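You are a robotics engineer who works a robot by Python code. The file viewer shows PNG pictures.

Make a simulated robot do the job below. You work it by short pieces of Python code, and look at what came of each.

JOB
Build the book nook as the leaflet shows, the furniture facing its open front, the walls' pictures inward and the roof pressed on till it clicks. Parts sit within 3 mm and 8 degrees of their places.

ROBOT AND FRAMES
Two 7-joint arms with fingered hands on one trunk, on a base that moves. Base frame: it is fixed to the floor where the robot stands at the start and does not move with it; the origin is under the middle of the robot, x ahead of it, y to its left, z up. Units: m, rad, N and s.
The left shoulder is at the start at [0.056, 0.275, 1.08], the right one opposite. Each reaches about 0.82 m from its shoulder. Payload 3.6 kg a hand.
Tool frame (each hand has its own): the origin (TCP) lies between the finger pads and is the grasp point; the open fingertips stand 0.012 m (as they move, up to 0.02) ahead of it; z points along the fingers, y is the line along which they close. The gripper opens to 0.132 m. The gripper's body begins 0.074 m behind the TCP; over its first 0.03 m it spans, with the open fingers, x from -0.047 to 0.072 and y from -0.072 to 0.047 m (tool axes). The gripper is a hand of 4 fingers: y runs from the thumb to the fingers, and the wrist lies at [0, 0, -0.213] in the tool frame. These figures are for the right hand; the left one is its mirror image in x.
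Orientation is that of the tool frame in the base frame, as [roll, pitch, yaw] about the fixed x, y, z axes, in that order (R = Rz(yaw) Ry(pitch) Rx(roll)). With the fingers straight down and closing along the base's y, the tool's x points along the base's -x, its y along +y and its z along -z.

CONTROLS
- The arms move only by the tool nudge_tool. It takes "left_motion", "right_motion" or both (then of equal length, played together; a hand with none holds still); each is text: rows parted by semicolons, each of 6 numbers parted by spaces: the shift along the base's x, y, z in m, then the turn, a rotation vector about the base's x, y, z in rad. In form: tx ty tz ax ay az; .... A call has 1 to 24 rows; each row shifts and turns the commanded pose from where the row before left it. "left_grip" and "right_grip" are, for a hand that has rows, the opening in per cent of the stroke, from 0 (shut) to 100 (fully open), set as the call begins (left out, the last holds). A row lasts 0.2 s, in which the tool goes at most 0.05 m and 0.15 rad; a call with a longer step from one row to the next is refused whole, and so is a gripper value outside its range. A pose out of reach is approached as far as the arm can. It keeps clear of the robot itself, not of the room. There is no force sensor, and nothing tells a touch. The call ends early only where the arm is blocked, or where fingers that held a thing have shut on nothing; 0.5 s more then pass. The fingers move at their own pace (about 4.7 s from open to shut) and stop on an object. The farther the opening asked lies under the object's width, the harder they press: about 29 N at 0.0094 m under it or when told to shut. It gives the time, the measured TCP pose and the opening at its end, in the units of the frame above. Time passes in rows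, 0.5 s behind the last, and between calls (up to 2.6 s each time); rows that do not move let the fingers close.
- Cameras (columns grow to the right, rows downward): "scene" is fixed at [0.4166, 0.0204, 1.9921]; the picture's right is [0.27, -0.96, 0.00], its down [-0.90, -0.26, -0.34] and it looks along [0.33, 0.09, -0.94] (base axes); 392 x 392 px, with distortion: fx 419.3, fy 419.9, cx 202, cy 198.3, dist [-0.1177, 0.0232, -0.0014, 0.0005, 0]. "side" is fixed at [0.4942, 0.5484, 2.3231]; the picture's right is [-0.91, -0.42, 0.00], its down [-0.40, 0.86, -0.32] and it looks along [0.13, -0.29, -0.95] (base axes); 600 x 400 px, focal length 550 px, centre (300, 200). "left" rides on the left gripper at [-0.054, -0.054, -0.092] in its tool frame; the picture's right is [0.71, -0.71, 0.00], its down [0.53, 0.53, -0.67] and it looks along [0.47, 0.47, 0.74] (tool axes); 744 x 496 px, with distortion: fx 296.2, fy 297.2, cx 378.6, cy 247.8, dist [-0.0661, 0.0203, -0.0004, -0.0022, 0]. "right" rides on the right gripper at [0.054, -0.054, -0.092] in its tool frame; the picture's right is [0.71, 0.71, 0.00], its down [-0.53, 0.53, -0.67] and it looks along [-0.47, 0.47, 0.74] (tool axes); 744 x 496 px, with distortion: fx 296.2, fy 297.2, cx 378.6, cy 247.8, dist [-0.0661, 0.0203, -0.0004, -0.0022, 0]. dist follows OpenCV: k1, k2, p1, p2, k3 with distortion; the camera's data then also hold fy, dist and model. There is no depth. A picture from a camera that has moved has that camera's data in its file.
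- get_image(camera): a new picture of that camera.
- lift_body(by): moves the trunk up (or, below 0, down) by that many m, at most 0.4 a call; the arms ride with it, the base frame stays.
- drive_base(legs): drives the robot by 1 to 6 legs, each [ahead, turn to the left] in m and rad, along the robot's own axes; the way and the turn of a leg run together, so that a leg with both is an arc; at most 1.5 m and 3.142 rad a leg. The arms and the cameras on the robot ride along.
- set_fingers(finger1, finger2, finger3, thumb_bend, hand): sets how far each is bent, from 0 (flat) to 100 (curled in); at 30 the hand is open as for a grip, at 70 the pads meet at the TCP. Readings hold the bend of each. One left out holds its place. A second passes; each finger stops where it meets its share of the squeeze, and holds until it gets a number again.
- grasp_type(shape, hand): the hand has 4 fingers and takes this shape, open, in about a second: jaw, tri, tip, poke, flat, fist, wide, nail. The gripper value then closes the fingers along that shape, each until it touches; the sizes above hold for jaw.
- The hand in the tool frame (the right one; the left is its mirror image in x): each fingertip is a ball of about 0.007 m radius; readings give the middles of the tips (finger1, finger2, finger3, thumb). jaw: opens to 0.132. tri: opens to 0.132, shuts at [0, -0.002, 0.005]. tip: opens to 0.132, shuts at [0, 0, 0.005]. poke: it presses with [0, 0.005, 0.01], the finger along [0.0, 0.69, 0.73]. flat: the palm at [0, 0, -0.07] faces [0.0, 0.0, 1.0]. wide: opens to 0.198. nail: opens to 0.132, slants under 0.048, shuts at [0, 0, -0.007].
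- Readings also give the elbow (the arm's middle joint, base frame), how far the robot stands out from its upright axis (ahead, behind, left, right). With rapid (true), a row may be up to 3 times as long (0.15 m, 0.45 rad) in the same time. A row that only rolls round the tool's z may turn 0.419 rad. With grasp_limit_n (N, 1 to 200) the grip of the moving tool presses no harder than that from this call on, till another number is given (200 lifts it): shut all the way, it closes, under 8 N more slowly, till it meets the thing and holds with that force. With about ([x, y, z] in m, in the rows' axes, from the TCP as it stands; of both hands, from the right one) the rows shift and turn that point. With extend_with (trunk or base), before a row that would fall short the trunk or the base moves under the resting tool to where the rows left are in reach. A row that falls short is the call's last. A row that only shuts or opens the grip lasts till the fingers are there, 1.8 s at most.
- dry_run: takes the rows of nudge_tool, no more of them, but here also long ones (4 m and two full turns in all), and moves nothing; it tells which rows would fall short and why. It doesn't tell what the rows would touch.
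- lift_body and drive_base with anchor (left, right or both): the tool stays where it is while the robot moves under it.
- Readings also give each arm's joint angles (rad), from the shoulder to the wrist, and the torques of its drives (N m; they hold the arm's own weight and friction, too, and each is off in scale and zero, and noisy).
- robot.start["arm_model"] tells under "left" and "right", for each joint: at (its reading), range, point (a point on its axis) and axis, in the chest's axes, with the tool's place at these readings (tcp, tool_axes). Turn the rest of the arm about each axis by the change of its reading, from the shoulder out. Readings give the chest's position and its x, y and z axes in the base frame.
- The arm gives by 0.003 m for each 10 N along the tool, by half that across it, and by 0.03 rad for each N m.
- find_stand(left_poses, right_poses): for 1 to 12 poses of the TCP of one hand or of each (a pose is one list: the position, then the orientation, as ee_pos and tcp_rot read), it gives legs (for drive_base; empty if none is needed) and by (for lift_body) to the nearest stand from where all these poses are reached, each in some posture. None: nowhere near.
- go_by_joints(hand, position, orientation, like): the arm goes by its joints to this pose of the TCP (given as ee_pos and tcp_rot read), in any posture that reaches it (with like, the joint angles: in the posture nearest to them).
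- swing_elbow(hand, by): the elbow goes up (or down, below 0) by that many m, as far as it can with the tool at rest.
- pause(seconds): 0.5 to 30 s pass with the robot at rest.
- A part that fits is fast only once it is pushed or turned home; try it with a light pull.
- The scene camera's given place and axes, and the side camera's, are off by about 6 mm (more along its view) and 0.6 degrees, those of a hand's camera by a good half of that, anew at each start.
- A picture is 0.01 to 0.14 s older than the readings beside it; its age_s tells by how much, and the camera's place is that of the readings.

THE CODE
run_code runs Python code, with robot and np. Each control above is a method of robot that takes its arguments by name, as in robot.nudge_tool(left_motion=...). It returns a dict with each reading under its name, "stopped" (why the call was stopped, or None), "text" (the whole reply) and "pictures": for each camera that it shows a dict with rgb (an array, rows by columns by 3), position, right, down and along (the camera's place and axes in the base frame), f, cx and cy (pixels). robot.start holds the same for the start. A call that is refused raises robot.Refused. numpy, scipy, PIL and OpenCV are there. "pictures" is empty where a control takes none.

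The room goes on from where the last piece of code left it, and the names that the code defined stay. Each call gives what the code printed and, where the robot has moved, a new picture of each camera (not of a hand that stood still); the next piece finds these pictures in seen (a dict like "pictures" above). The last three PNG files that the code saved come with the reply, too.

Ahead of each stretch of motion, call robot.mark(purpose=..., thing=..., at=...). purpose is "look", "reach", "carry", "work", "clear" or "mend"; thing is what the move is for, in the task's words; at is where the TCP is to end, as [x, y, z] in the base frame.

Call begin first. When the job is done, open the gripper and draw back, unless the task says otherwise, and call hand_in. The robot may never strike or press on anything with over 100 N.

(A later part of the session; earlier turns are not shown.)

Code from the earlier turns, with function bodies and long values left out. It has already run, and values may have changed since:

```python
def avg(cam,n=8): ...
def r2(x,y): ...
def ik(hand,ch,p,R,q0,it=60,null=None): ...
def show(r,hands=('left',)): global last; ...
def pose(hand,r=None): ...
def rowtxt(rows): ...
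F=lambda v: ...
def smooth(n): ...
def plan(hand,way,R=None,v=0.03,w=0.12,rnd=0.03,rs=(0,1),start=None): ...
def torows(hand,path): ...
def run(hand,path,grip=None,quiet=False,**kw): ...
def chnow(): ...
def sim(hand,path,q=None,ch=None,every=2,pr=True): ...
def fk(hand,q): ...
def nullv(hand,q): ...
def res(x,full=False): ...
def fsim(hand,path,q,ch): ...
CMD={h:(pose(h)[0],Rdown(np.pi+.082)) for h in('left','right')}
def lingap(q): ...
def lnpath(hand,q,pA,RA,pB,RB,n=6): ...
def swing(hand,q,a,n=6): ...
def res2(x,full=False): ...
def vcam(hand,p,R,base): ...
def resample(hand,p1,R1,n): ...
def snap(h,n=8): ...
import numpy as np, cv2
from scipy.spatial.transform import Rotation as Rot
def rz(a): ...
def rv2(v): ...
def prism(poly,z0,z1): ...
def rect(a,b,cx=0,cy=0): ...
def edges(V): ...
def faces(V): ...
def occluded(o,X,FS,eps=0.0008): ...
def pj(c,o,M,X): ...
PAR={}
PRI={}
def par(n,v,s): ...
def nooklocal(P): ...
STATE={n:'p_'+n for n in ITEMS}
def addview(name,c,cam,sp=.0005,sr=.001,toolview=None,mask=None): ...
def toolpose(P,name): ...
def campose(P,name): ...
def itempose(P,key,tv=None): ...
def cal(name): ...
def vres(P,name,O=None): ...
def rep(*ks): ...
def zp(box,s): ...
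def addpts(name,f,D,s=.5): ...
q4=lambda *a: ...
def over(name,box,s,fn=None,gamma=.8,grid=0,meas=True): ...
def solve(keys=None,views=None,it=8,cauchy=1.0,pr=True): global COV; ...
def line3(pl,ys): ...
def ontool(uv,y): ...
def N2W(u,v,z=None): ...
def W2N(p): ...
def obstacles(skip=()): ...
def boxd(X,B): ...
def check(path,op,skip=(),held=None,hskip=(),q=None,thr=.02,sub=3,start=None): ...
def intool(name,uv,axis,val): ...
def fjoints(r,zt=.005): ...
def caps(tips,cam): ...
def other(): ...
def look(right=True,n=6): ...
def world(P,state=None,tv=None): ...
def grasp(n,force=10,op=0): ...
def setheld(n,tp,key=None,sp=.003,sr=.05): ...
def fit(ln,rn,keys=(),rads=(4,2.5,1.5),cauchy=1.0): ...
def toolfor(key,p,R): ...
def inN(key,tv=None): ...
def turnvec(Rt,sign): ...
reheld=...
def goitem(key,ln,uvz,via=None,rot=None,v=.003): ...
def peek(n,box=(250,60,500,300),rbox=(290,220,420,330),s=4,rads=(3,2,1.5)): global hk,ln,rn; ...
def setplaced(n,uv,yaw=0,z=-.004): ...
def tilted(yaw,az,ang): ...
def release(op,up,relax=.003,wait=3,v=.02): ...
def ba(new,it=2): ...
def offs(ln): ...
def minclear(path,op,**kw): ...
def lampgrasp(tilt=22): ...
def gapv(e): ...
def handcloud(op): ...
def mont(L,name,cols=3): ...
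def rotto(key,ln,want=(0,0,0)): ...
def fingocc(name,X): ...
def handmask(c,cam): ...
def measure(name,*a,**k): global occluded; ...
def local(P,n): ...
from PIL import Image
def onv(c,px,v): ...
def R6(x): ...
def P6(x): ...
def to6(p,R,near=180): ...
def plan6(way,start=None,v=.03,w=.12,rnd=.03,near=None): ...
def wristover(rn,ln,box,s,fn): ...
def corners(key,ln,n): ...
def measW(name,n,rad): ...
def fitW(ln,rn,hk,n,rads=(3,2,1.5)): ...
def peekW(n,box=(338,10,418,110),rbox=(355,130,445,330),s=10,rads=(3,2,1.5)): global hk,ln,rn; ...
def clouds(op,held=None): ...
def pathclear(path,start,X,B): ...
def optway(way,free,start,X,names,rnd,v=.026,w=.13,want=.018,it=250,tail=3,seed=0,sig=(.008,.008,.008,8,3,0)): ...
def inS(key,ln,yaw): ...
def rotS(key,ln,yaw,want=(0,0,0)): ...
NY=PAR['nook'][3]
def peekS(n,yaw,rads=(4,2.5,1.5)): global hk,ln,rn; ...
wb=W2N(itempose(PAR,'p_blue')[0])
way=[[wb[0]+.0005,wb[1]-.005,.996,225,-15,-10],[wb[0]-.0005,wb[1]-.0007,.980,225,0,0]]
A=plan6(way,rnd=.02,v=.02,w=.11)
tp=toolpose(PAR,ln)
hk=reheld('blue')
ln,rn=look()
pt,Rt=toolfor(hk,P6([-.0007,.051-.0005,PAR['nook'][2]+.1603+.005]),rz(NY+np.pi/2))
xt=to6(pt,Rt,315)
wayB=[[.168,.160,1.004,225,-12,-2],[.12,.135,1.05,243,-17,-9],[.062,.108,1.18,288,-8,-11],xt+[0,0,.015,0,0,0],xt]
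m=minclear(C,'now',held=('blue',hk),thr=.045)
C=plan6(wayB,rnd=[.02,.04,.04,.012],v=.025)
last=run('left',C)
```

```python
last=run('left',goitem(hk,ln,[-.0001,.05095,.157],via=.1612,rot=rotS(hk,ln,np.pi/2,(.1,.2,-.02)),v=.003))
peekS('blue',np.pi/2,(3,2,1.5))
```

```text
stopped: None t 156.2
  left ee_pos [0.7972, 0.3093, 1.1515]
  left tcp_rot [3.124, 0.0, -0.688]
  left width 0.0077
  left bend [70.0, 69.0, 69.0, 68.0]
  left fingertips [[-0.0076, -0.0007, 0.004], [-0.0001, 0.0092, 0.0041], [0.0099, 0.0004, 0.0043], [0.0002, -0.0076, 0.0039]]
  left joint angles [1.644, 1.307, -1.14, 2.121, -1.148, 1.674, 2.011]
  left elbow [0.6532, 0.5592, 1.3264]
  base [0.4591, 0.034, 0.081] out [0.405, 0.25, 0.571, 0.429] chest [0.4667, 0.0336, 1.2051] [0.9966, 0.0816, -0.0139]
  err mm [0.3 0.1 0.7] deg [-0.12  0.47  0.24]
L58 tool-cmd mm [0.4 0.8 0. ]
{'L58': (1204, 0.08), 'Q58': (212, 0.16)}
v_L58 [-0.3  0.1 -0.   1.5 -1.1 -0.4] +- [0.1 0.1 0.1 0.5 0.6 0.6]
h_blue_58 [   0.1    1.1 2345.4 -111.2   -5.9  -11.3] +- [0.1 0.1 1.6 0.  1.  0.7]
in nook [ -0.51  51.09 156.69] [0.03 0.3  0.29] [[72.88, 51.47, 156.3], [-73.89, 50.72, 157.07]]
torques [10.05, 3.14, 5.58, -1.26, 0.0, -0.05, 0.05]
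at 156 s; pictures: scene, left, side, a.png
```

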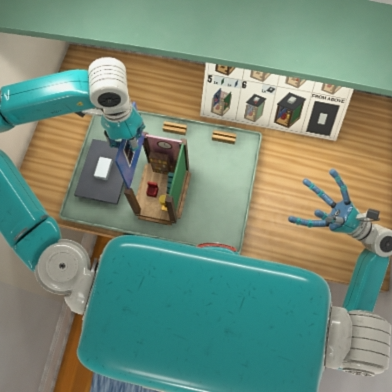

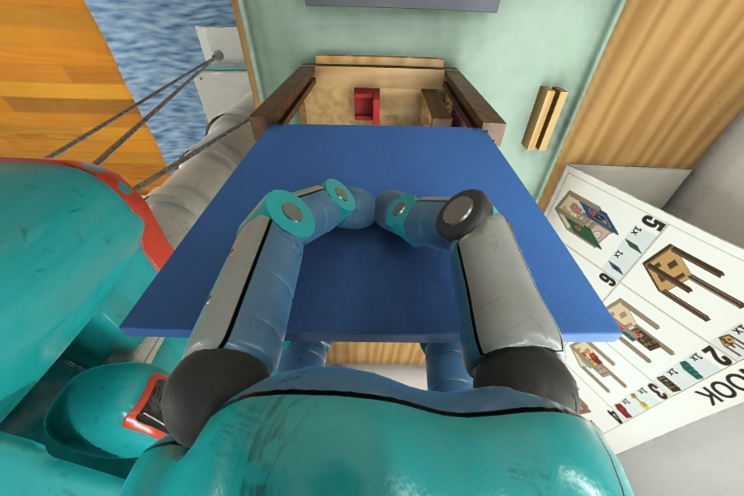

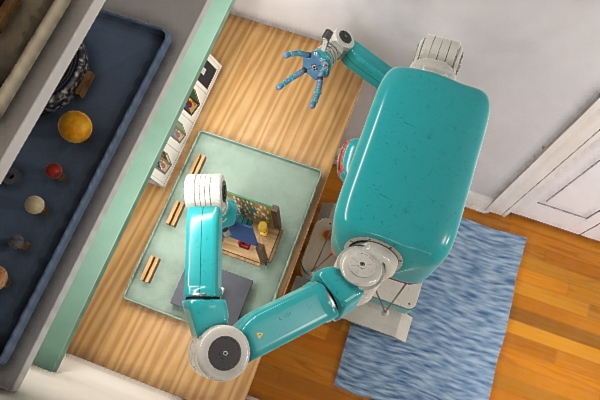

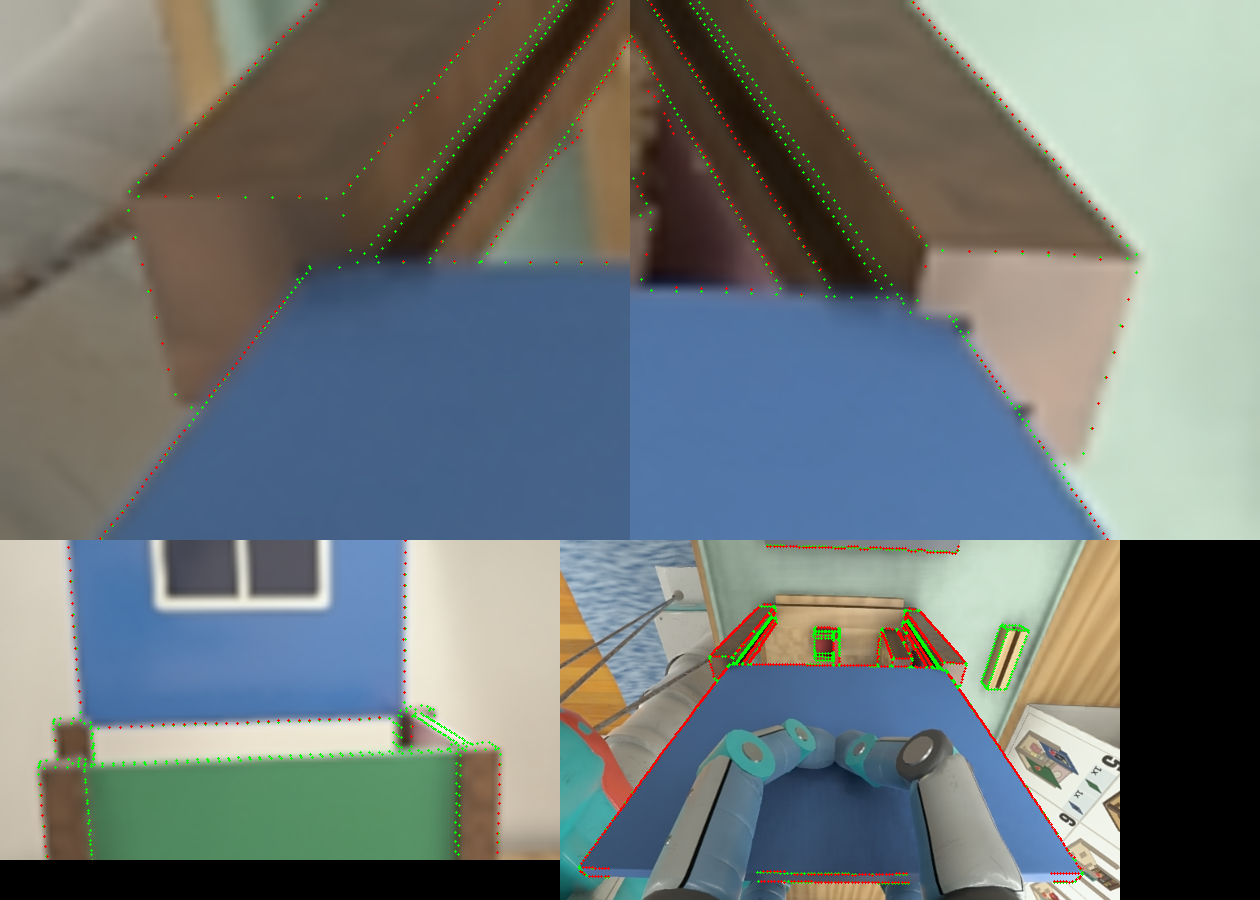

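```python
A=goitem(hk,ln,[-.0002,.0510,.002],rot=rotS(hk,ln,np.pi/2,(.03,.15,.1)),v=.016);A+=plan('left',[A[-1][0]+[0,0,-.0045]],start=A[-1],v=.003)
m=minclear(A,'now',held=('blue',hk),thr=.05,hskip=('FL','BL','floor','pink'))
if m>3:
    last=run('left',A)
    hk=reheld('blue');ln,rn=look();fit(ln,rn,[hk]);print(inS(hk,ln,np.pi/2),last['left_joint torques'])
    mont([over(ln,(60,0,700,400),2),over(rn,(280,130,430,330),4)],'a.png',2)
```

```text
14 rows; q end [ 1.35  1.24 -1.33  2.24 -1.56  1.4   2.07] max|q| [1.63 1.31 1.33 2.24 1.56 1.65 2.07] elbow [0.666 0.566 1.25 ]
    [('HELD', 'case', 8.6, 13), ('HELD', 'chair', 9.5, 13), ('HELD', 'chairback', 9.9, 10), ('HELD', 'chairarm1', 10.0, 10), ('HELD', 'table', 12.9, 13), ('finger', 'case', 30.4, 13), ('body', 'FL', 32.7, 13), ('HELD', 'chairarm2', 32.8, 10), ('body', 'BL', 32.8, 13), ('finger', 'BL', 36.6, 10), ('finger', 'FL', 36.7, 10), ('finger', 'pink', 36.9, 10), ('body', 'pink', 38.3, 13), ('elbow', 'wallL', 47.4, 8)]
stopped: None t 159.2
  left ee_pos [0.7982, 0.3094, 0.9943]
  left tcp_rot [3.126, -0.001, -0.69]
  left width 0.0078
  left bend [70.0, 69.0, 69.0, 68.0]
  left fingertips [[-0.0076, -0.0007, 0.004], [-0.0001, 0.0092, 0.0041], [0.0099, 0.0004, 0.0043], [0.0002, -0.0076, 0.0039]]
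  left joint angles [1.356, 1.241, -1.325, 2.231, -1.539, 1.407, 2.068]
  left elbow [0.6658, 0.5674, 1.2549]
  base [0.4591, 0.034, 0.081] out [0.404, 0.25, 0.581, 0.429] chest [0.4646, 0.0338, 1.2059] [0.9966, 0.0816, -0.0132]
  err mm [1.2 0.3 2.7] deg [-0.09  0.5   0.32]
L59 tool-cmd mm [0.6 1.6 2.5]
{'L59': (1374, 0.08), 'Q59': (109, 0.14)}
v_L59 [-0.5 -0.6  0.3  1.2 -0.5  0.4] +- [0.  0.  0.  0.3 0.3 0.5]
h_blue_59 [  -0.8    0.2 2343.9 -111.7   -9.4  -20.8] +- [0.6 0.9 3.  0.7 2.2 5.7]
(array([-1.46, 51.11, -0.3 ]), array([0.61, 0.01, 0.15])) [8.0, 3.38, 3.23, -0.28, -0.34, -0.2, 0.01]
at 159 s; pictures: scene, left, side, a.png
```

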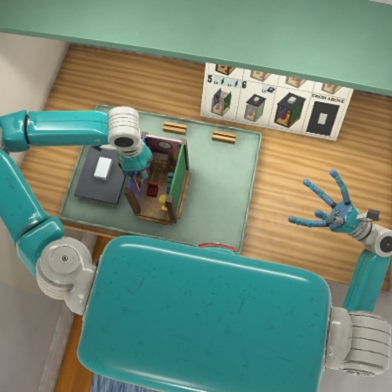

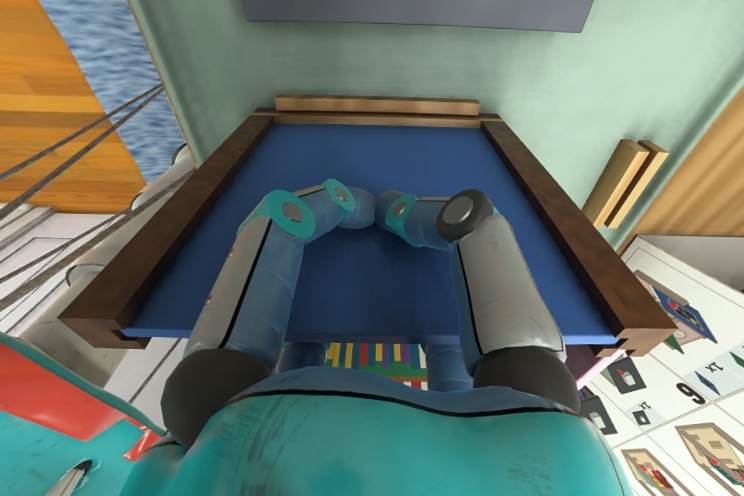

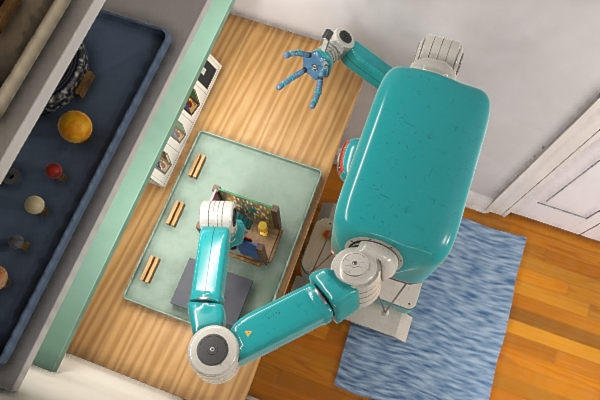

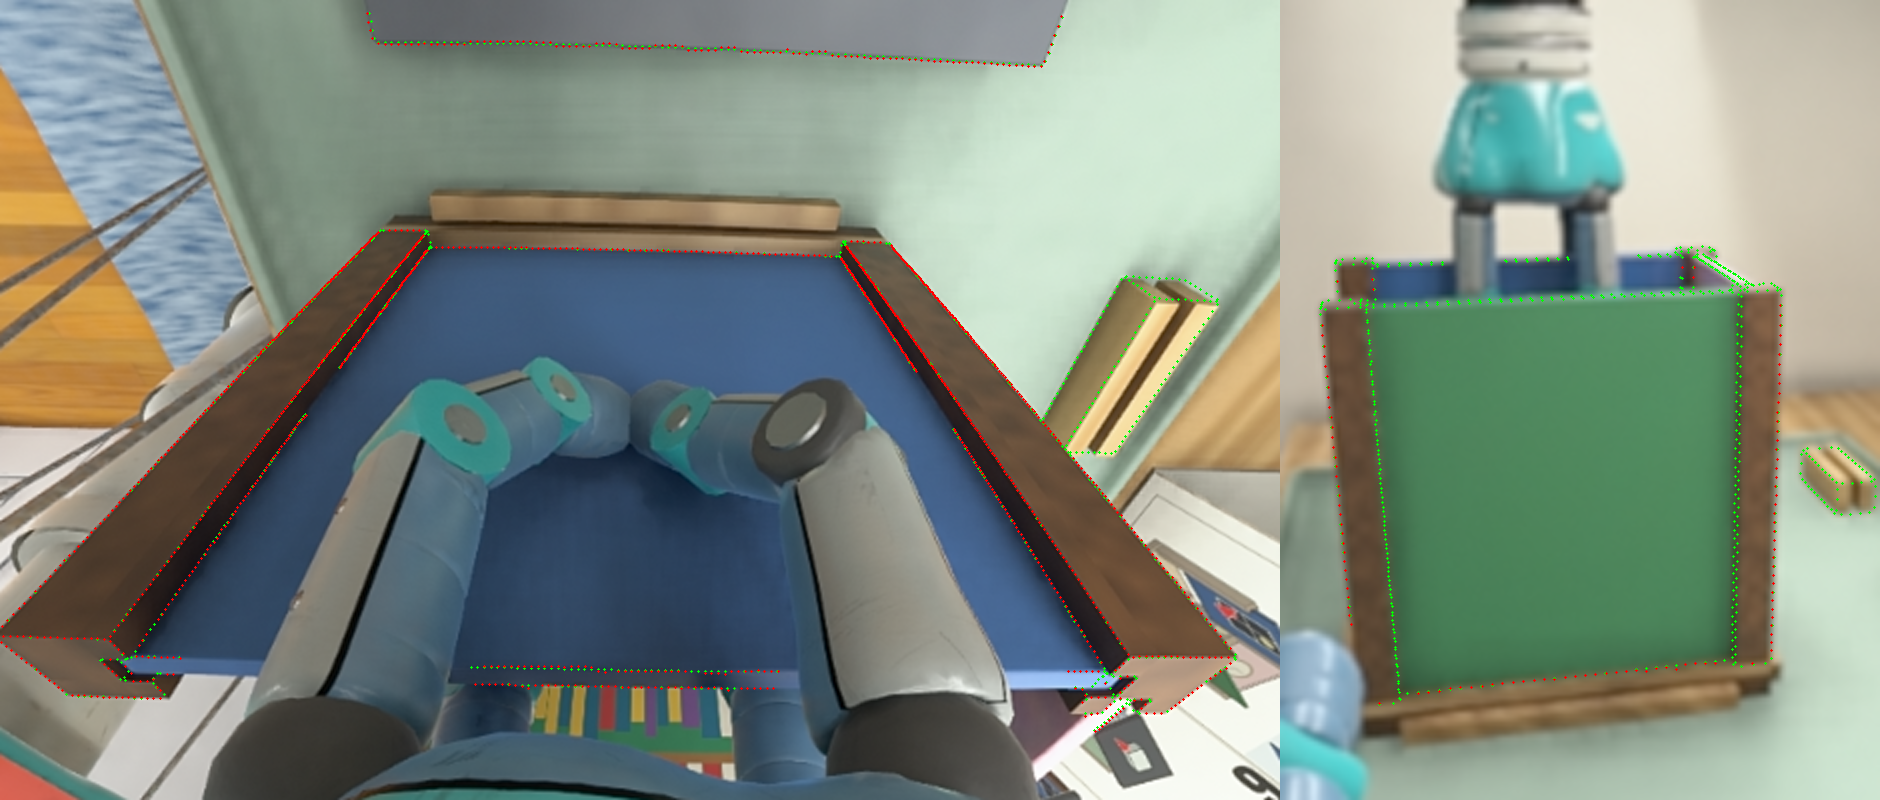

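```python
par('n_blue',[-.0005,.051,np.pi/2,.0005,0,0],np.array([.0006,.0003,.004,.001,.003,.003]));STATE['blue']='n_blue'
p,R=CMD['left'];s=(p+[0,0,.0035],R);x0=to6(*s,315);wr=W2N(itempose(PAR,'p_roof')[0]);print(x0,wr)
print({k:(V.min(0).round(4),V.max(0).round(4)) for k,V in local(PAR,'roof').items()})
U=plan('left',[[p[0],p[1],1.062]],start=s,v=.025);qU=sim('left',U,pr=False)[-1][0]
way=[[.003,.075,1.075,315,0,0],[wr[0],wr[1],1.06,315,0,0],[wr[0],wr[1],.95,315,0,0]]
A=plan6(way,start=U[-1],rnd=[.02,.05],v=.028);B=plan6([[wr[0],wr[1],.909,315,0,0]],start=A[-1],v=.015)
C=plan6([[wr[0],wr[1]-.02,1.095,315,0,0],[0,0,1.09,315,0,0],[0,0,1.064,315,0,0]],start=B[-1],v=.025)
for a in(0,-.5,-.8,-1.1,.8,1.1):
    q=swing('left',qU,a)[-1] if a else qU;o=sim('left',A+B+C,q=q,pr=False)
    if o is None: print(a,'fail');continue
    Q=np.array([x[0] for x in o]);g=[gapv(x[1][3]) for x in o]
    print(a,'el0',o[0][1][3].round(3),'mingap %.3f'%min(g),'at',np.argmin(g),o[np.argmin(g)][1][3].round(3),'qmin',Q.min(0).round(2),'qmax',Q.max(0).round(2))
```

```text
[ -0.0002   0.0506   0.9951 315.5494   0.0775   0.632 ] [ 0.0201  0.1751 -0.0009]
{'roof': (array([-0.0903, -0.0634,  0.    ]), array([0.0903, 0.0634, 0.0117])), 'roofbox': (array([-0.0296, -0.018 ,  0.0117]), array([0.0296, 0.018 , 0.03  ]))}
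0 el0 [0.65  0.569 1.289] mingap 0.007 at 6 [0.58  0.606 1.275] qmin [ 1.11  1.11 -1.4   2.05 -1.68  1.19  1.61] qmax [ 1.57  1.56 -1.21  2.21 -1.3   1.57  2.18]
-0.5 el0 [0.642 0.558 1.337] mingap 0.017 at 6 [0.584 0.597 1.309] qmin [ 1.41  1.14 -1.79  2.05 -1.62  1.03  1.6 ] qmax [ 1.84  1.57 -1.56  2.22 -1.23  1.43  2.13]
-0.8 el0 [0.638 0.547 1.364] mingap 0.025 at 6 [0.587 0.589 1.329] qmin [ 1.58  1.13 -2.01  2.04 -1.58  0.94  1.58] qmax [ 2.01  1.55 -1.77  2.22 -1.18  1.35  2.08]
-1.1 el0 [0.635 0.532 1.392] mingap 0.035 at 5 [0.584 0.579 1.357] qmin [ 1.73  1.09 -2.22  2.04 -1.53  0.83  1.56] qmax [ 2.17  1.52 -1.97  2.21 -1.11  1.27  2.03]
0.8 el0 [0.668 0.564 1.192] mingap 0.003 at 6 [0.579 0.611 1.192] qmin [ 0.61  0.93 -0.79  2.03 -1.82  1.52  1.6 ] qmax [ 1.2   1.38 -0.58  2.2  -1.43  1.92  2.23]
1.1 el0 [0.675 0.551 1.156] mingap 0.010 at 6 [0.583 0.604 1.151] qmin [ 0.48  0.87 -0.7   2.03 -1.9   1.66  1.55] qmax [ 1.14  1.26 -0.39  2.19 -1.47  2.01  2.23]
at 159 s; pictures: none, as the robot has not moved
```

```python
Cc,c0=chnow();hd=np.array([np.cos(.081),np.sin(.081),0])
for b in(.08,.10,.12):
    q=qU
    for t in np.linspace(0,b,8): q,_=ik('left',(Cc,c0-t*hd),*U[-1],q)
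    o=sim('left',A+B+C,q=q,ch=(Cc,c0-b*hd),pr=False);Q=np.array([x[0] for x in o]);g=[gapv(x[1][3]) for x in o]
    print(b,'mingap %.3f'%min(g),'at',np.argmin(g),o[np.argmin(g)][1][3].round(3),'qmin',Q.min(0).round(2),'qmax',Q.max(0).round(2))
    q=np.array(last['right_joint angles']);pr_,Rr=pose('right')
    for t in np.linspace(0,b,8): q,pts=ik('right',(Cc,c0-t*hd),pr_,Rr,q)
    print('   right',q.round(2),pts[3].round(3),W2N(pts[3]).round(3))
print(last['right_joint angles'],last['right_elbow'],W2N(np.array(last['right_elbow'])).round(3),pts[5].round(3))
print(robot.start['arm_model']['right']['range'])
```

```text
0.08 mingap 0.035 at 6 [0.557 0.577 1.258] qmin [ 1.16  1.01 -1.38  1.71 -1.6   1.25  1.48] qmax [ 1.57  1.35 -1.24  1.89 -1.36  1.61  1.95]
   right [ 0.15  0.22  0.17  1.85  2.1  -1.27  1.15] [ 0.506 -0.317  0.91 ] [-0.34  -0.55   0.027]
0.1 mingap 0.045 at 6 [0.552 0.567 1.254] qmin [ 1.18  0.98 -1.38  1.62 -1.59  1.26  1.44] qmax [ 1.57  1.3  -1.25  1.8  -1.37  1.62  1.9 ]
   right [ 0.21  0.22  0.17  1.78  2.1  -1.27  1.13] [ 0.505 -0.317  0.915] [-0.342 -0.55   0.032]
0.12 mingap 0.055 at 6 [0.546 0.556 1.25 ] qmin [ 1.19  0.94 -1.37  1.52 -1.58  1.28  1.4 ] qmax [ 1.58  1.24 -1.26  1.7  -1.38  1.63  1.84]
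   right [ 0.26  0.23  0.17  1.7   2.1  -1.28  1.11] [ 0.503 -0.316  0.921] [-0.343 -0.549  0.038]
[-0.084, 0.199, 0.173, 2.126, 2.114, -1.26, 1.19] [0.5081, -0.3129, 0.8992] [-0.338 -0.546  0.016] [ 0.779 -0.317  1.008]
[[-1.15192, 2.96706], [-0.40143, 2.56563], [-2.56563, 2.56563], [0.03491, 2.51327], [-2.86234, 2.86234], [-2.00713, 2.00713], [-3.00197, 3.00197]]
at 159 s; pictures: none, as the robot has not moved
```

```python
U=[s]*3+plan('left',[[p[0],p[1],1.075]],start=s,v=.025);check(U,.082,thr=.02)
robot.mark(purpose='clear',thing='blue side wall',at=list(map(float,U[-1][0])))
last=run('left',U,grip=62)
ln,rn=look();fit(ln,rn,[])
robot.mark(purpose='reach',thing='roof',at=list(map(float,P6([wr[0],wr[1],.909]))))
pb,Rb=pose('left');prb,Rrb=pose('right')
last=robot.drive_base(legs=[[-0.11,0]],anchor='both');show(last);print(last['text'][:300])
print((pose('left')[0]-pb)*1e3,np.degrees(Rot.from_matrix(pose('left')[1]@Rb.T).as_rotvec()),(pose('right')[0]-prb)*1e3,np.degrees(Rot.from_matrix(pose('right')[1]@Rrb.T).as_rotvec()))
over(ln,(60,0,700,400),2,'a.png')
```

```text
8 rows; q end [ 1.5   1.29 -1.23  2.21 -1.34  1.52  2.04] max|q| [1.5  1.29 1.33 2.23 1.55 1.52 2.07] elbow [0.656 0.564 1.292]
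    [('finger', 'case', 9.2, 0)]
stopped: None t 161.3
  left ee_pos [0.7984, 0.3104, 1.0741]
  left tcp_rot [3.126, -0.001, -0.688]
  left width 0.0814
  left bend [46.0, 45.0, 45.0, 45.0]
  left fingertips [[-0.0469, -0.0003, 0.0054], [0.0003, 0.0477, 0.0049], [0.047, 0.0003, 0.0049], [-0.0006, -0.0475, 0.0048]]
  left joint angles [1.518, 1.299, -1.239, 2.21, -1.319, 1.522, 2.035]
  left elbow [0.6544, 0.5656, 1.2931]
  base [0.4591, 0.034, 0.081] out [0.413, 0.25, 0.58, 0.429] chest [0.4665, 0.0335, 1.2044] [0.9966, 0.0816, -0.014]
  err mm [ 1.4  1.3 -0.9] deg [-0.09  0.5   0.43]
L60 tool-cmd mm [ 1.1  2.4 -0.9]
{'L60': (860, 0.17), 'Q60': (106, 0.13)}
v_L60 [-0.5 -1.   0.6  1.5 -0.  -1.1] +- [0.1 0.1 0.1 0.4 0.7 0.6]
stopped: None t 164.1
  left ee_pos [0.7994, 0.3093, 1.0747]
  left tcp_rot [3.124, 0.0, -0.688]
  left width 0.0815
  left bend [46.0, 45.0, 45.0, 45.0]
  left fingertips [[-0.0469, -0.0003, 0.0054], [0.0003, 0.0477, 0.0049], [0.047, 0.0003, 0.0049], [-0.0006, -0.0475, 0.0048]]
  left joint angles [1.525, 1.096, -1.267, 1.745, -1.379, 1.587, 1.772]
  left elbow [0.5966, 0.5188, 1.2778]
  base [0.3533, 0.0241, 0.082] out [0.523, 0.261, 0.54, 0.429] chest [0.3577, 0.025, 1.2056] [0.9966, 0.0816, -0.0145]
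time: 164.1
left_ee_pos: [0.7994, 0.3093, 1.0747]
left_tcp_rot: [3.124, 0.0, -0.688]
left_width: 0.0815
left_shape: jaw
left_bend: [46.0, 45.0, 45.0, 45.0]
left_fingertips: [[-0.0469, -0.0003, 0.0054], [0.0003, 0.0477, 0.0049], [0.047, 0.0003, 0.0049], [-0.0006, -0.0475, 0.0048]]
left_joint angles: 
[ 1.  -1.1  0.6] [-0.0521  0.117  -0.0001] [2.1 1.2 0.3] [0. 0. 0.]
at 164 s; pictures: scene, left, side, a.png
```

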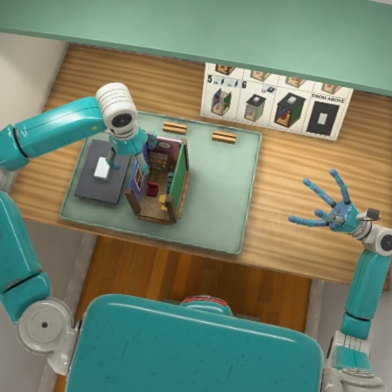

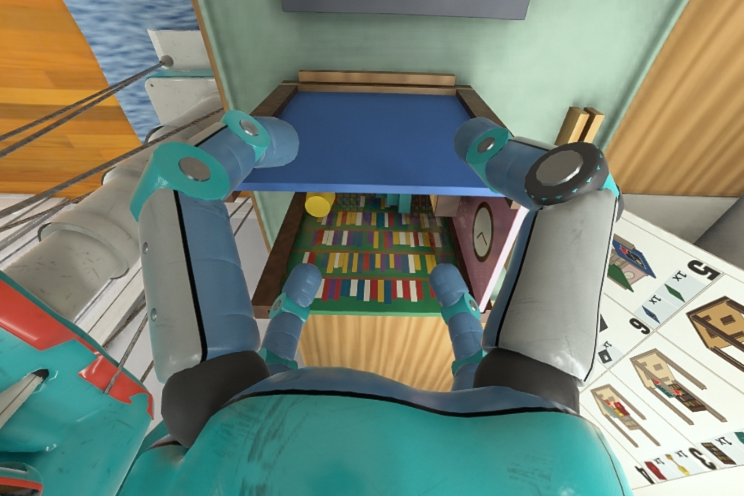

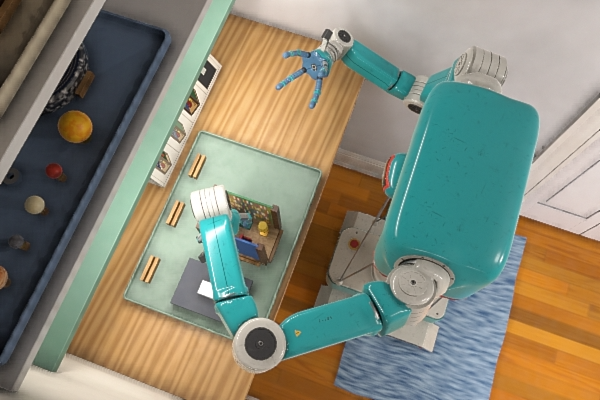

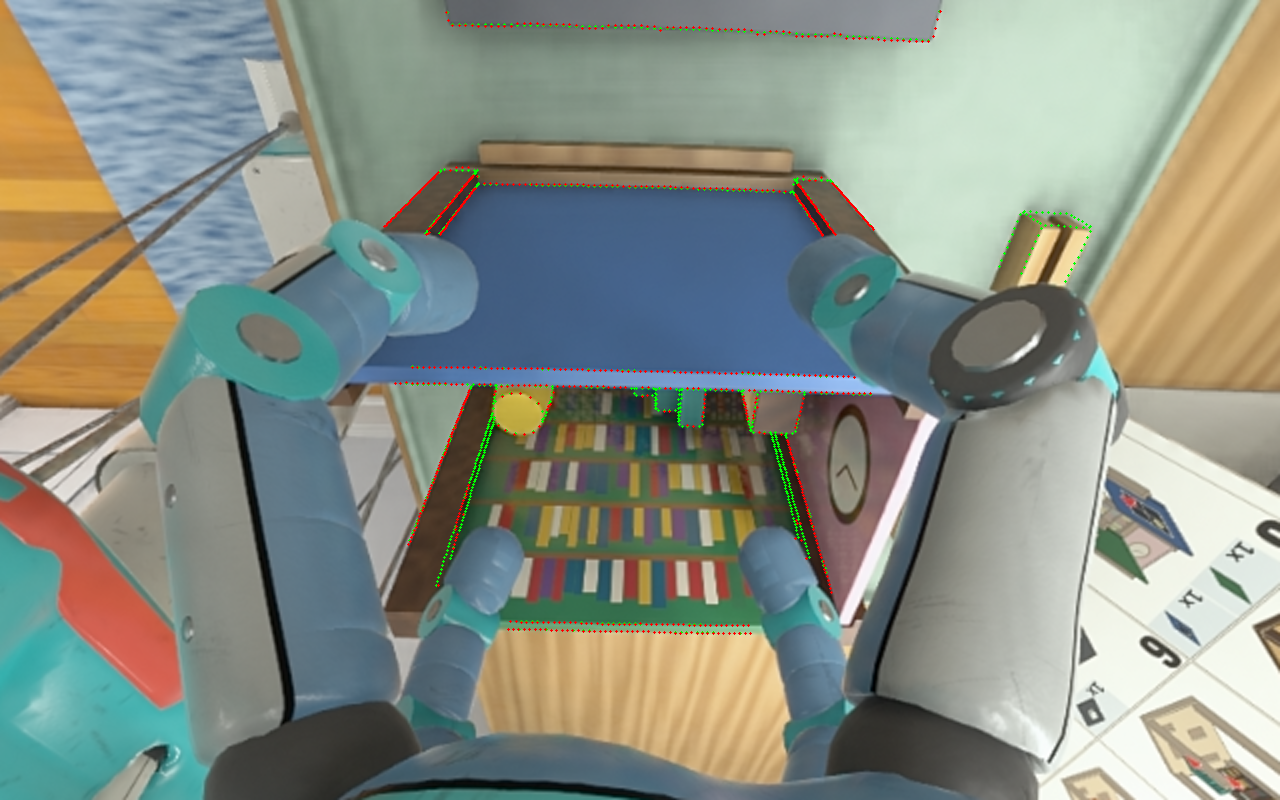

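```python
way=[[wr[0]-.002,wr[1]-.012,1.075,314.6,-.4,0],[wr[0]-.002,wr[1]-.001,.935,314.6,-.5,0]]
A=plan6(way,rnd=.05,v=.028);m=minclear(A,.082,thr=.06)
if m>8: last=run('left',A)
ln,rn=look();fit(ln,rn,[]);ba([ln]);rep('p_roof','d_roof','v_'+rn);print(to6(*toolpose(PAR,ln),315).round(4),inN('p_roof'),gapv(np.array(last['left_elbow'])))
over(ln,(60,0,700,400),2,'a.png')
c3=avg('scene',6);Image.fromarray(np.clip(c3['rgb'],0,255).astype(np.uint8)).crop((110,120,210,235)).resize((900,1035),Image.LANCZOS).save('b.png')
```

```text
11 rows; q end [ 1.22  1.22 -1.36  1.63 -1.56  1.31  1.44] max|q| [1.51 1.28 1.36 1.76 1.56 1.58 1.75] elbow [0.554 0.562 1.22 ]
    [('finger', 'roofbox', 16.1, 10), ('finger', 'blue', 20.8, 2), ('finger', 'roof', 28.5, 10), ('finger', 'BL', 32.1, 2), ('finger', 'pink', 38.7, 2), ('finger', 'FL', 40.7, 1), ('elbow', 'wallL', 41.8, 7), ('finger', 'table', 55.0, 10)]
stopped: None t 166.6
  left ee_pos [0.8054, 0.4349, 0.9363]
  left tcp_rot [-3.141, -0.001, -0.71]
  left width 0.0815
  left bend [46.0, 45.0, 45.0, 45.0]
  left fingertips [[-0.0469, -0.0003, 0.0054], [0.0003, 0.0477, 0.0049], [0.047, 0.0003, 0.0049], [-0.0006, -0.0475, 0.0048]]
  left joint angles [1.206, 1.215, -1.33, 1.62, -1.564, 1.33, 1.433]
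  left elbow [0.5542, 0.5632, 1.2151]
  base [0.3535, 0.0241, 0.082] out [0.541, 0.261, 0.59, 0.429] chest [0.3574, 0.0251, 1.2056] [0.9966, 0.0816, -0.0141]
  err mm [0.  1.2 1.3] deg [-0.05  0.43  0.12]
L61 tool-cmd mm [0.6 2.6 1. ]
{'L61': (602, 0.4), 'Q61': (107, 0.21)}
v_L61 [ 0.4 -0.  -1.  -3.1 -0.4  1.4] +- [0.  0.  0.  0.6 0.7 0.6]
{'S0': (346, 0.25), 'D0': (387, 0.23), 'L0': (97, 0.28), 'L1': (951, 0.16), 'R6': (600, 0.28), 'L2': (1093, 0.2), 'L3': (791, 0.21), 'L4': (1702, 0.09), 'Q4': (471, 0.27), 'L5': (1698, 0.08), 'L8': (2252, 0.07), 'L9': (1482, 0.14), 'L11': (1837, 0.12), 'L15': (1988, 0.1), 'L16': (309, 0.3), 'L19': (819, 0.14), 'L23': (1051, 0.14), 'L25': (270, 0.11), 'L35': (1128, 0.14), 'L34': (2284, 0.06), 'L36': (1039, 0.11), 'L45': (471, 0.11), 'L46': (240, 0.15), 'L48': (851, 0.09), 'L61': (596, 0.22)}
p_roof [807.2 434.8  80.6  14.8   0.    0. ] +- [0.2 0.2 0.8 0.1 0.  0. ]
d_roof [180.7 126.6  11.7  59.5  35.1  18.5] +- [0.2 0.1 0.1 0.1 0.1 0.1]
v_Q61 [-0.  -0.7 -0.  -0.3 -0.1  0. ] +- [0.3 0.4 0.4 0.8 0.9 0.8]
[  0.0193   0.1763   0.935  314.8242  -0.0753   0.0198] (array([ 20.1, 175. ,  -0.9]), array([0.  , 0.  , 0.01])) 0.048181609169445694
at 167 s; pictures: scene, left, side, a.png, b.png
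```

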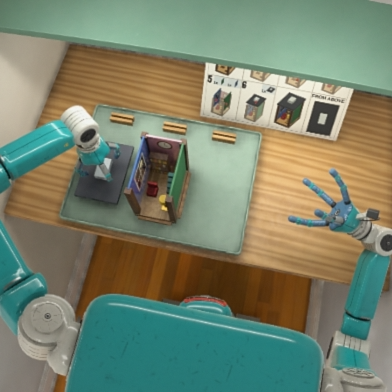

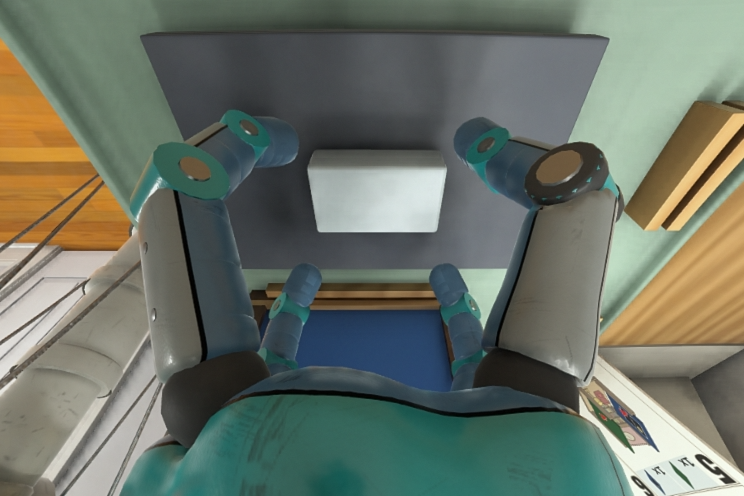

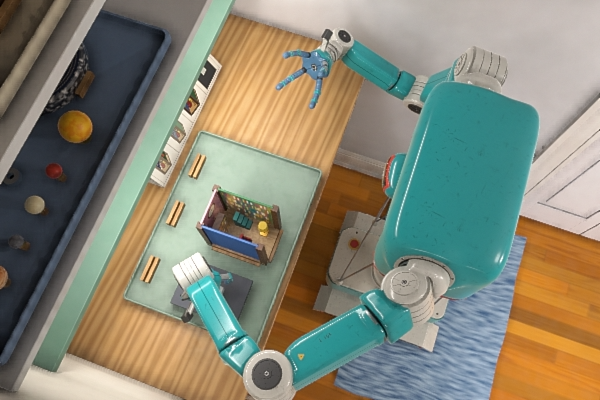

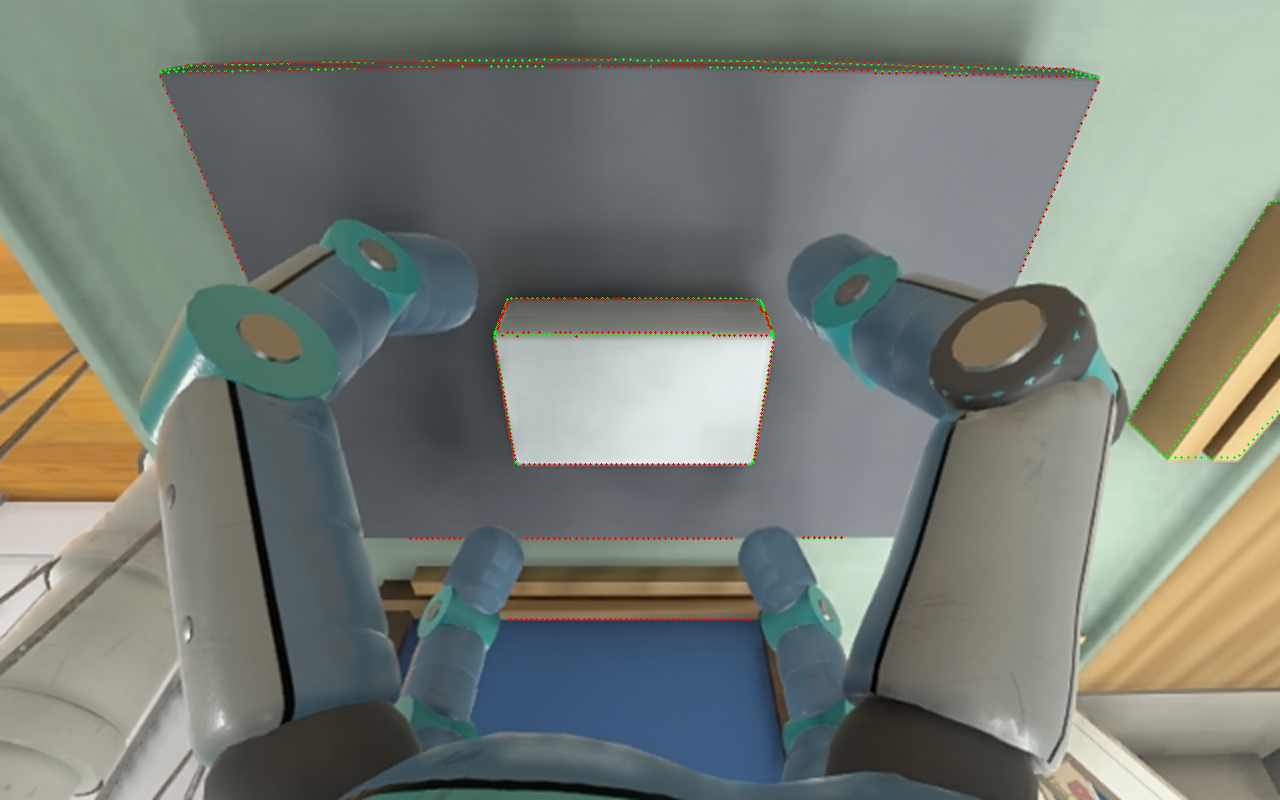

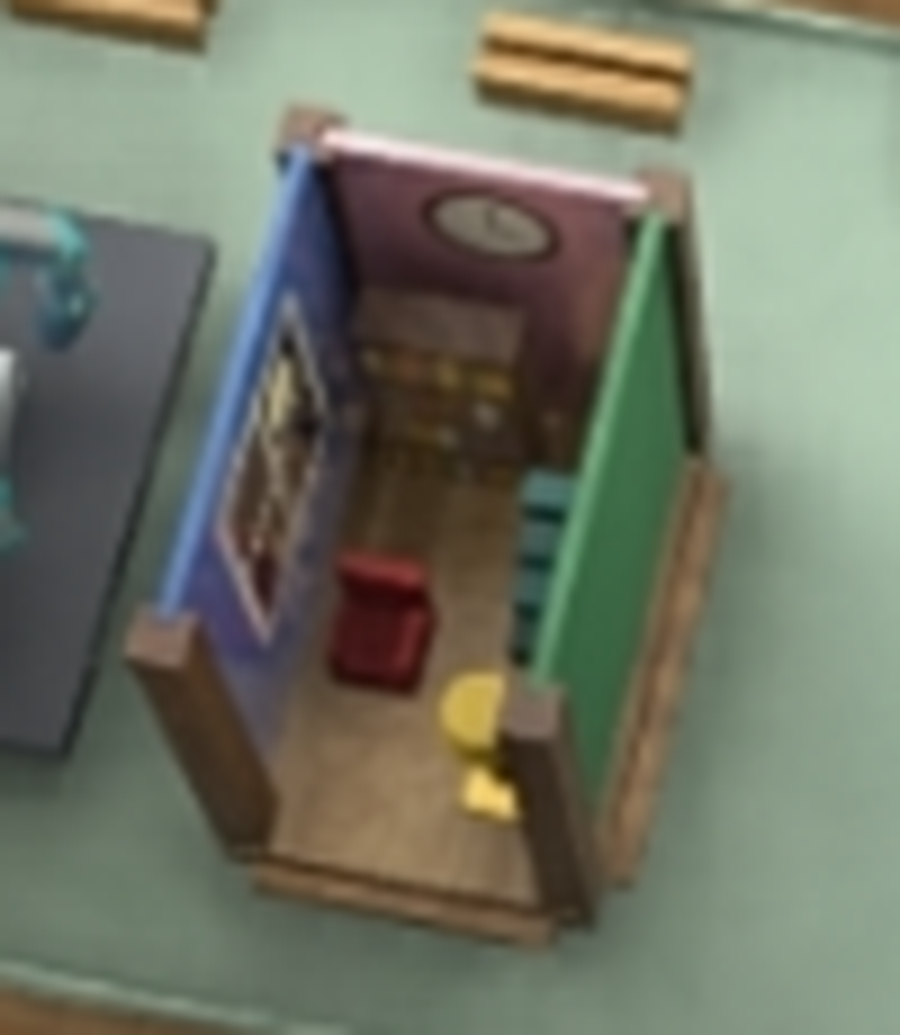

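```python
wr=W2N(itempose(PAR,'p_roof')[0]);xm=to6(*toolpose(PAR,ln),315);xc=to6(*CMD['left'],315)
xt=xc+np.array([wr[0],wr[1],.909,315,0,0])-xm
A=plan6([xt],v=.012);check(A,.082,thr=.02)
last=run('left',A)
ln,rn=look();fit(ln,rn,[]);tp=toolpose(PAR,ln);xm=to6(*tp,315);print(xm.round(4))
if abs(xm[0]-wr[0])<.002 and abs(xm[1]-wr[1])<.002:
    last=grasp('roof',25)
    setheld('roof',tp)
    hk=reheld('roof');ln,rn=look();fit(ln,rn,[hk],(8,4,2,1.5));print(inN(hk,ln))
over(ln,(60,0,700,400),2,'a.png')
```

```text
4 rows; q end [ 1.17  1.18 -1.35  1.6  -1.6   1.28  1.44] max|q| [1.2  1.21 1.35 1.62 1.6  1.31 1.44] elbow [0.557 0.559 1.204]
    [('finger', 'roof', 2.5, 3), ('finger', 'roofbox', 6.8, 3)]
stopped: None t 167.9
  left ee_pos [0.8084, 0.4329, 0.9089]
  left tcp_rot [-3.141, -0.003, -0.708]
  left width 0.0815
  left bend [46.0, 45.0, 45.0, 45.0]
  left fingertips [[-0.0469, -0.0003, 0.0054], [0.0003, 0.0477, 0.0049], [0.047, 0.0003, 0.0049], [-0.0006, -0.0475, 0.0048]]
  left joint angles [1.192, 1.185, -1.377, 1.593, -1.581, 1.271, 1.435]
  left elbow [0.5592, 0.5574, 1.2086]
  base [0.3535, 0.0241, 0.082] out [0.542, 0.261, 0.587, 0.429] chest [0.3575, 0.025, 1.2052] [0.9966, 0.0816, -0.0143]
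  err mm [ 2.1  0.4 -0.1] deg [-0.14  0.27  0.06]
L62 tool-cmd mm [ 1.4  1.5 -0.3]
{'L62': (685, 0.37), 'Q62': (107, 0.2)}
v_L62 [-0.1  0.5  0.1 -0.6 -0.7  0.9] +- [0.  0.  0.  0.5 0.5 0.4]
[  0.0204   0.1747   0.9088 314.9302  -0.182    0.1003]
stopped: None t 169.9
  left ee_pos [0.8084, 0.4333, 0.9085]
  left tcp_rot [-3.141, 0.001, -0.7]
  left width 0.0507
  left bend [56.0, 56.0, 56.0, 55.0]
  left fingertips [[-0.0304, -0.0003, 0.0037], [0.0001, 0.0295, 0.004], [0.0308, -0.0003, 0.0053], [0.0001, -0.0303, 0.0046]]
  left joint angles [1.19, 1.183, -1.377, 1.588, -1.58, 1.272, 1.438]
  left elbow [0.5592, 0.5574, 1.2086]
  base [0.3535, 0.0241, 0.082] out [0.537, 0.261, 0.586, 0.429] chest [0.3574, 0.0251, 1.2053] [0.9966, 0.0816, -0.0142]
L63 tool-cmd mm [ 1.9  2.3 -0.1]
{'L63': (571, 0.27), 'Q63': (107, 0.2)}
v_L63 [-0.   0.1 -0.2  0.1 -0.1 -0.1] +- [0.5 0.4 0.3 1.  1.  1. ]
h_roof_63 [ -0.2  -0.5 778.9 -25.7   3.5  -1.9] +- [0.  0.  0.5 0.  0.9 0.7]
(array([ 20.5, 174.8,   0. ]), array([ 0.21, -0.12, -0.06]))
at 170 s; pictures: scene, left, side, a.png
```

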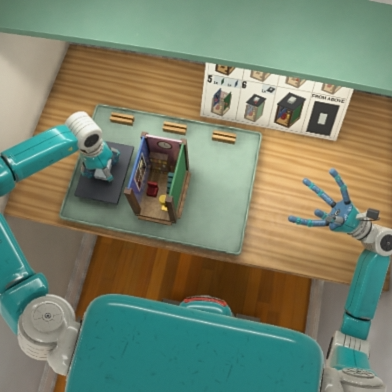

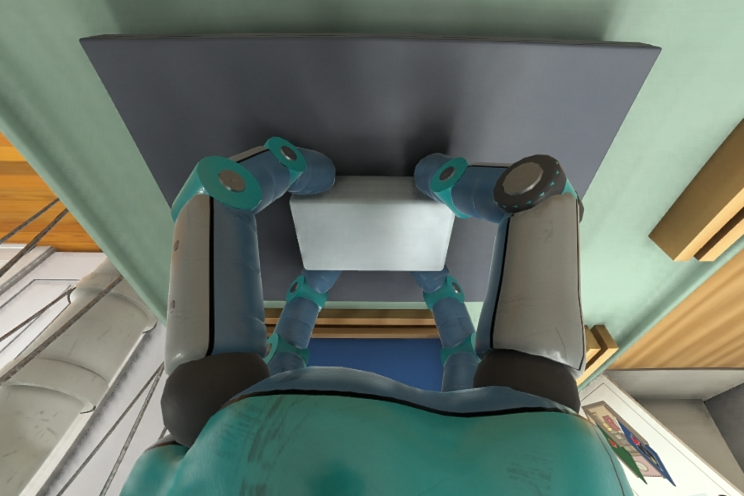

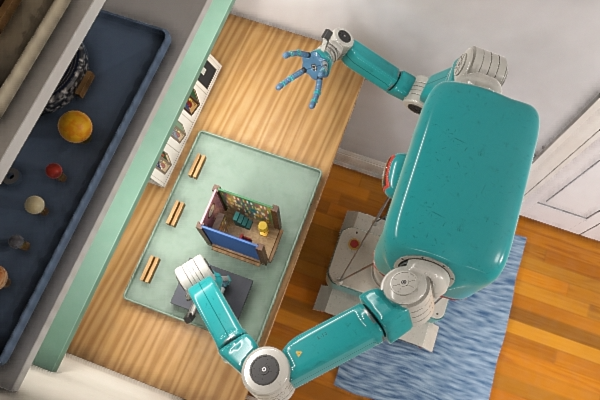

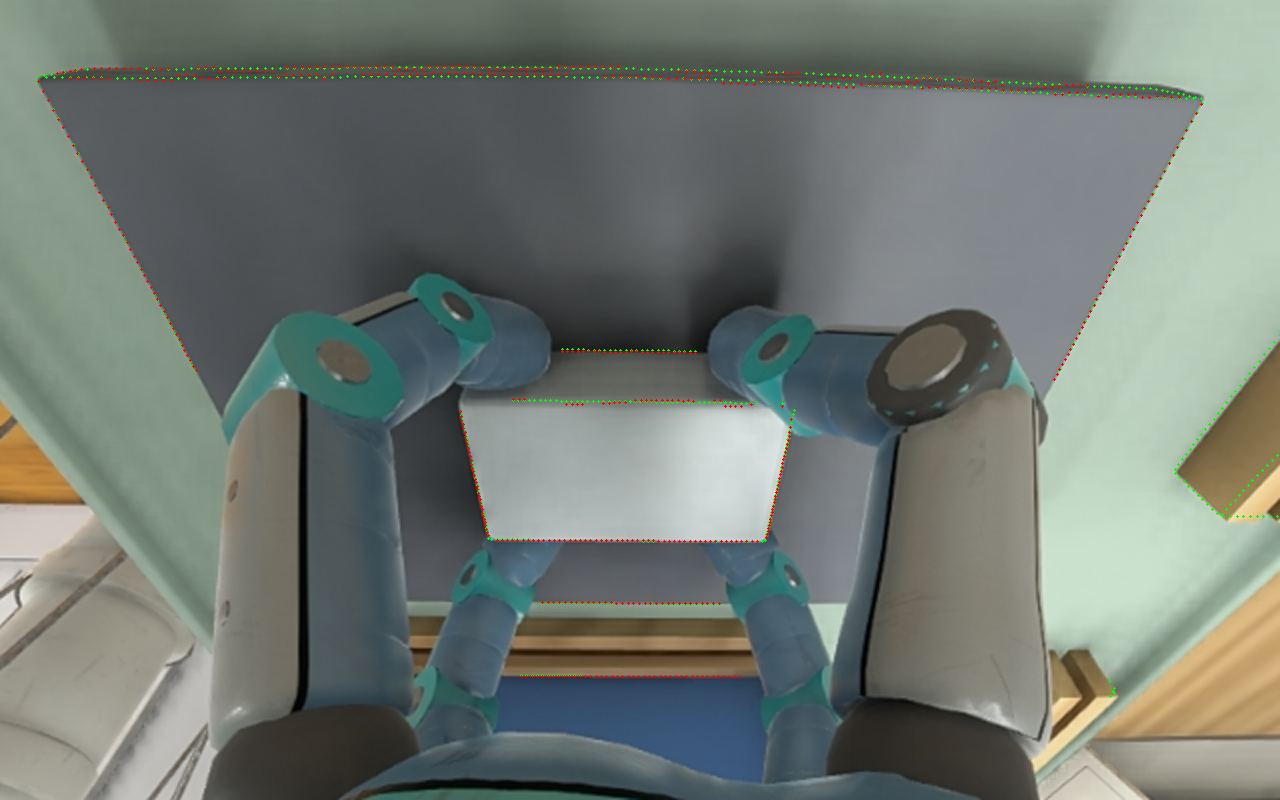

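```python
xm=to6(*toolpose(PAR,ln),315);xc=to6(*CMD['left'],315)
pt,Rt=toolfor(hk,P6([0,0,PAR['nook'][2]+.1603+.018]),rz(NY));xt=to6(pt,Rt,315)+(xc-xm)*[1,1,1,.5,1,1];print(xt.round(4))
p,R=CMD['left']
C=[(p,R)]*2+plan6([np.r_[xc[0],xc[1]-.012,xt[2]+.012,xc[3:]],xt+[0,0,.008,0,0,0],xt],rnd=[.04,.01],v=.024)
m=minclear(C,'now',held=('roof',hk),thr=.05,hskip=('table',))
robot.mark(purpose='carry',thing='roof',at=list(map(float,pt-[0,0,.024])))
def peekR(rads=(4,2.5,1.5)):
    global hk,ln,rn
    hk=reheld('roof');ln,rn=look();fit(ln,rn,[hk],rads);print('in nook',*inS(hk,ln,0));print('torques',last['left_joint torques'])
    a=over(ln,(230,0,530,70),6);b=over(rn,(275,150,425,230),12);W=Image.new('RGB',(1800,1380));W.paste(a,(0,0));W.paste(b,(0,420));W.save('a.png')
if m>12:
    last=run('left',C);peekR()
```

```text
[ -0.0015  -0.002    1.0872 315.0994  -0.3038   0.1928]
19 rows; q end [ 1.59  0.97 -1.27  1.73 -1.38  1.6   1.88] max|q| [1.6  1.28 1.38 1.73 1.59 1.62 1.88] elbow [0.622 0.486 1.285]
    [('HELD', 'FL', 18.0, 18), ('HELD', 'FR', 18.8, 18), ('HELD', 'BL', 19.0, 18), ('HELD', 'BR', 19.2, 18), ('HELD', 'blue', 21.2, 18), ('HELD', 'pink', 22.2, 18), ('HELD', 'green', 22.5, 18), ('finger', 'table', 29.1, 0), ('finger', 'green', 39.7, 18), ('finger', 'blue', 42.4, 16), ('elbow', 'wallL', 43.2, 6), ('HELD', 'floor', 46.5, 2)]
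stopped: None t 174.2
  left ee_pos [0.8024, 0.2589, 1.0868]
  left tcp_rot [-3.141, 0.001, -0.7]
  left width 0.0507
  left bend [56.0, 56.0, 56.0, 55.0]
  left fingertips [[-0.0304, -0.0003, 0.0037], [0.0001, 0.0295, 0.004], [0.0308, -0.0003, 0.0053], [0.0001, -0.0303, 0.0046]]
  left joint angles [1.585, 0.97, -1.265, 1.724, -1.379, 1.607, 1.878]
  left elbow [0.6248, 0.4846, 1.2849]
  base [0.3535, 0.0241, 0.082] out [0.517, 0.261, 0.503, 0.429] chest [0.3575, 0.025, 1.2057] [0.9966, 0.0816, -0.0142]
  err mm [ 2.5  2.3 -0.4] deg [0.23 0.34 0.2 ]
L64 tool-cmd mm [ 2.3  2.7 -0.6]
{'L64': (1037, 0.14), 'Q64': (232, 0.2)}
v_L64 [-0.6 -0.9 -0.2 -1.1  0.1 -0.9] +- [0.2 0.1 0.2 0.6 0.8 0.5]
h_roof_64 [ -0.4  -0.3 781.9 -25.6   2.4  -4.1] +- [0.  0.  0.3 0.  0.9 0.7]
in nook [ -0.12  -0.29 177.93] [ 0.09 -0.24  0.04]
torques [13.64, 4.79, 7.07, -0.39, -0.07, -0.09, 0.08]
Traceback (most recent call last):
  File "code137", line 12, in <module>
    last=run('left',C);peekR()
                       ~~~~~^^
  File "code137", line 10, in peekR
    a=over(ln,(230,0,530,70),6);b=over(rn,(275,150,425,230),12);W=Image.new('RGB',(1800,1380));W.paste(a,(0,0));W.paste(b,(0,420));W.save('a.png')
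                                                                                               ~~~~~~~^^^^^^^^^
ValueError: cannot determine region size; use 4-item box
at 174 s; pictures: scene, left, side
```

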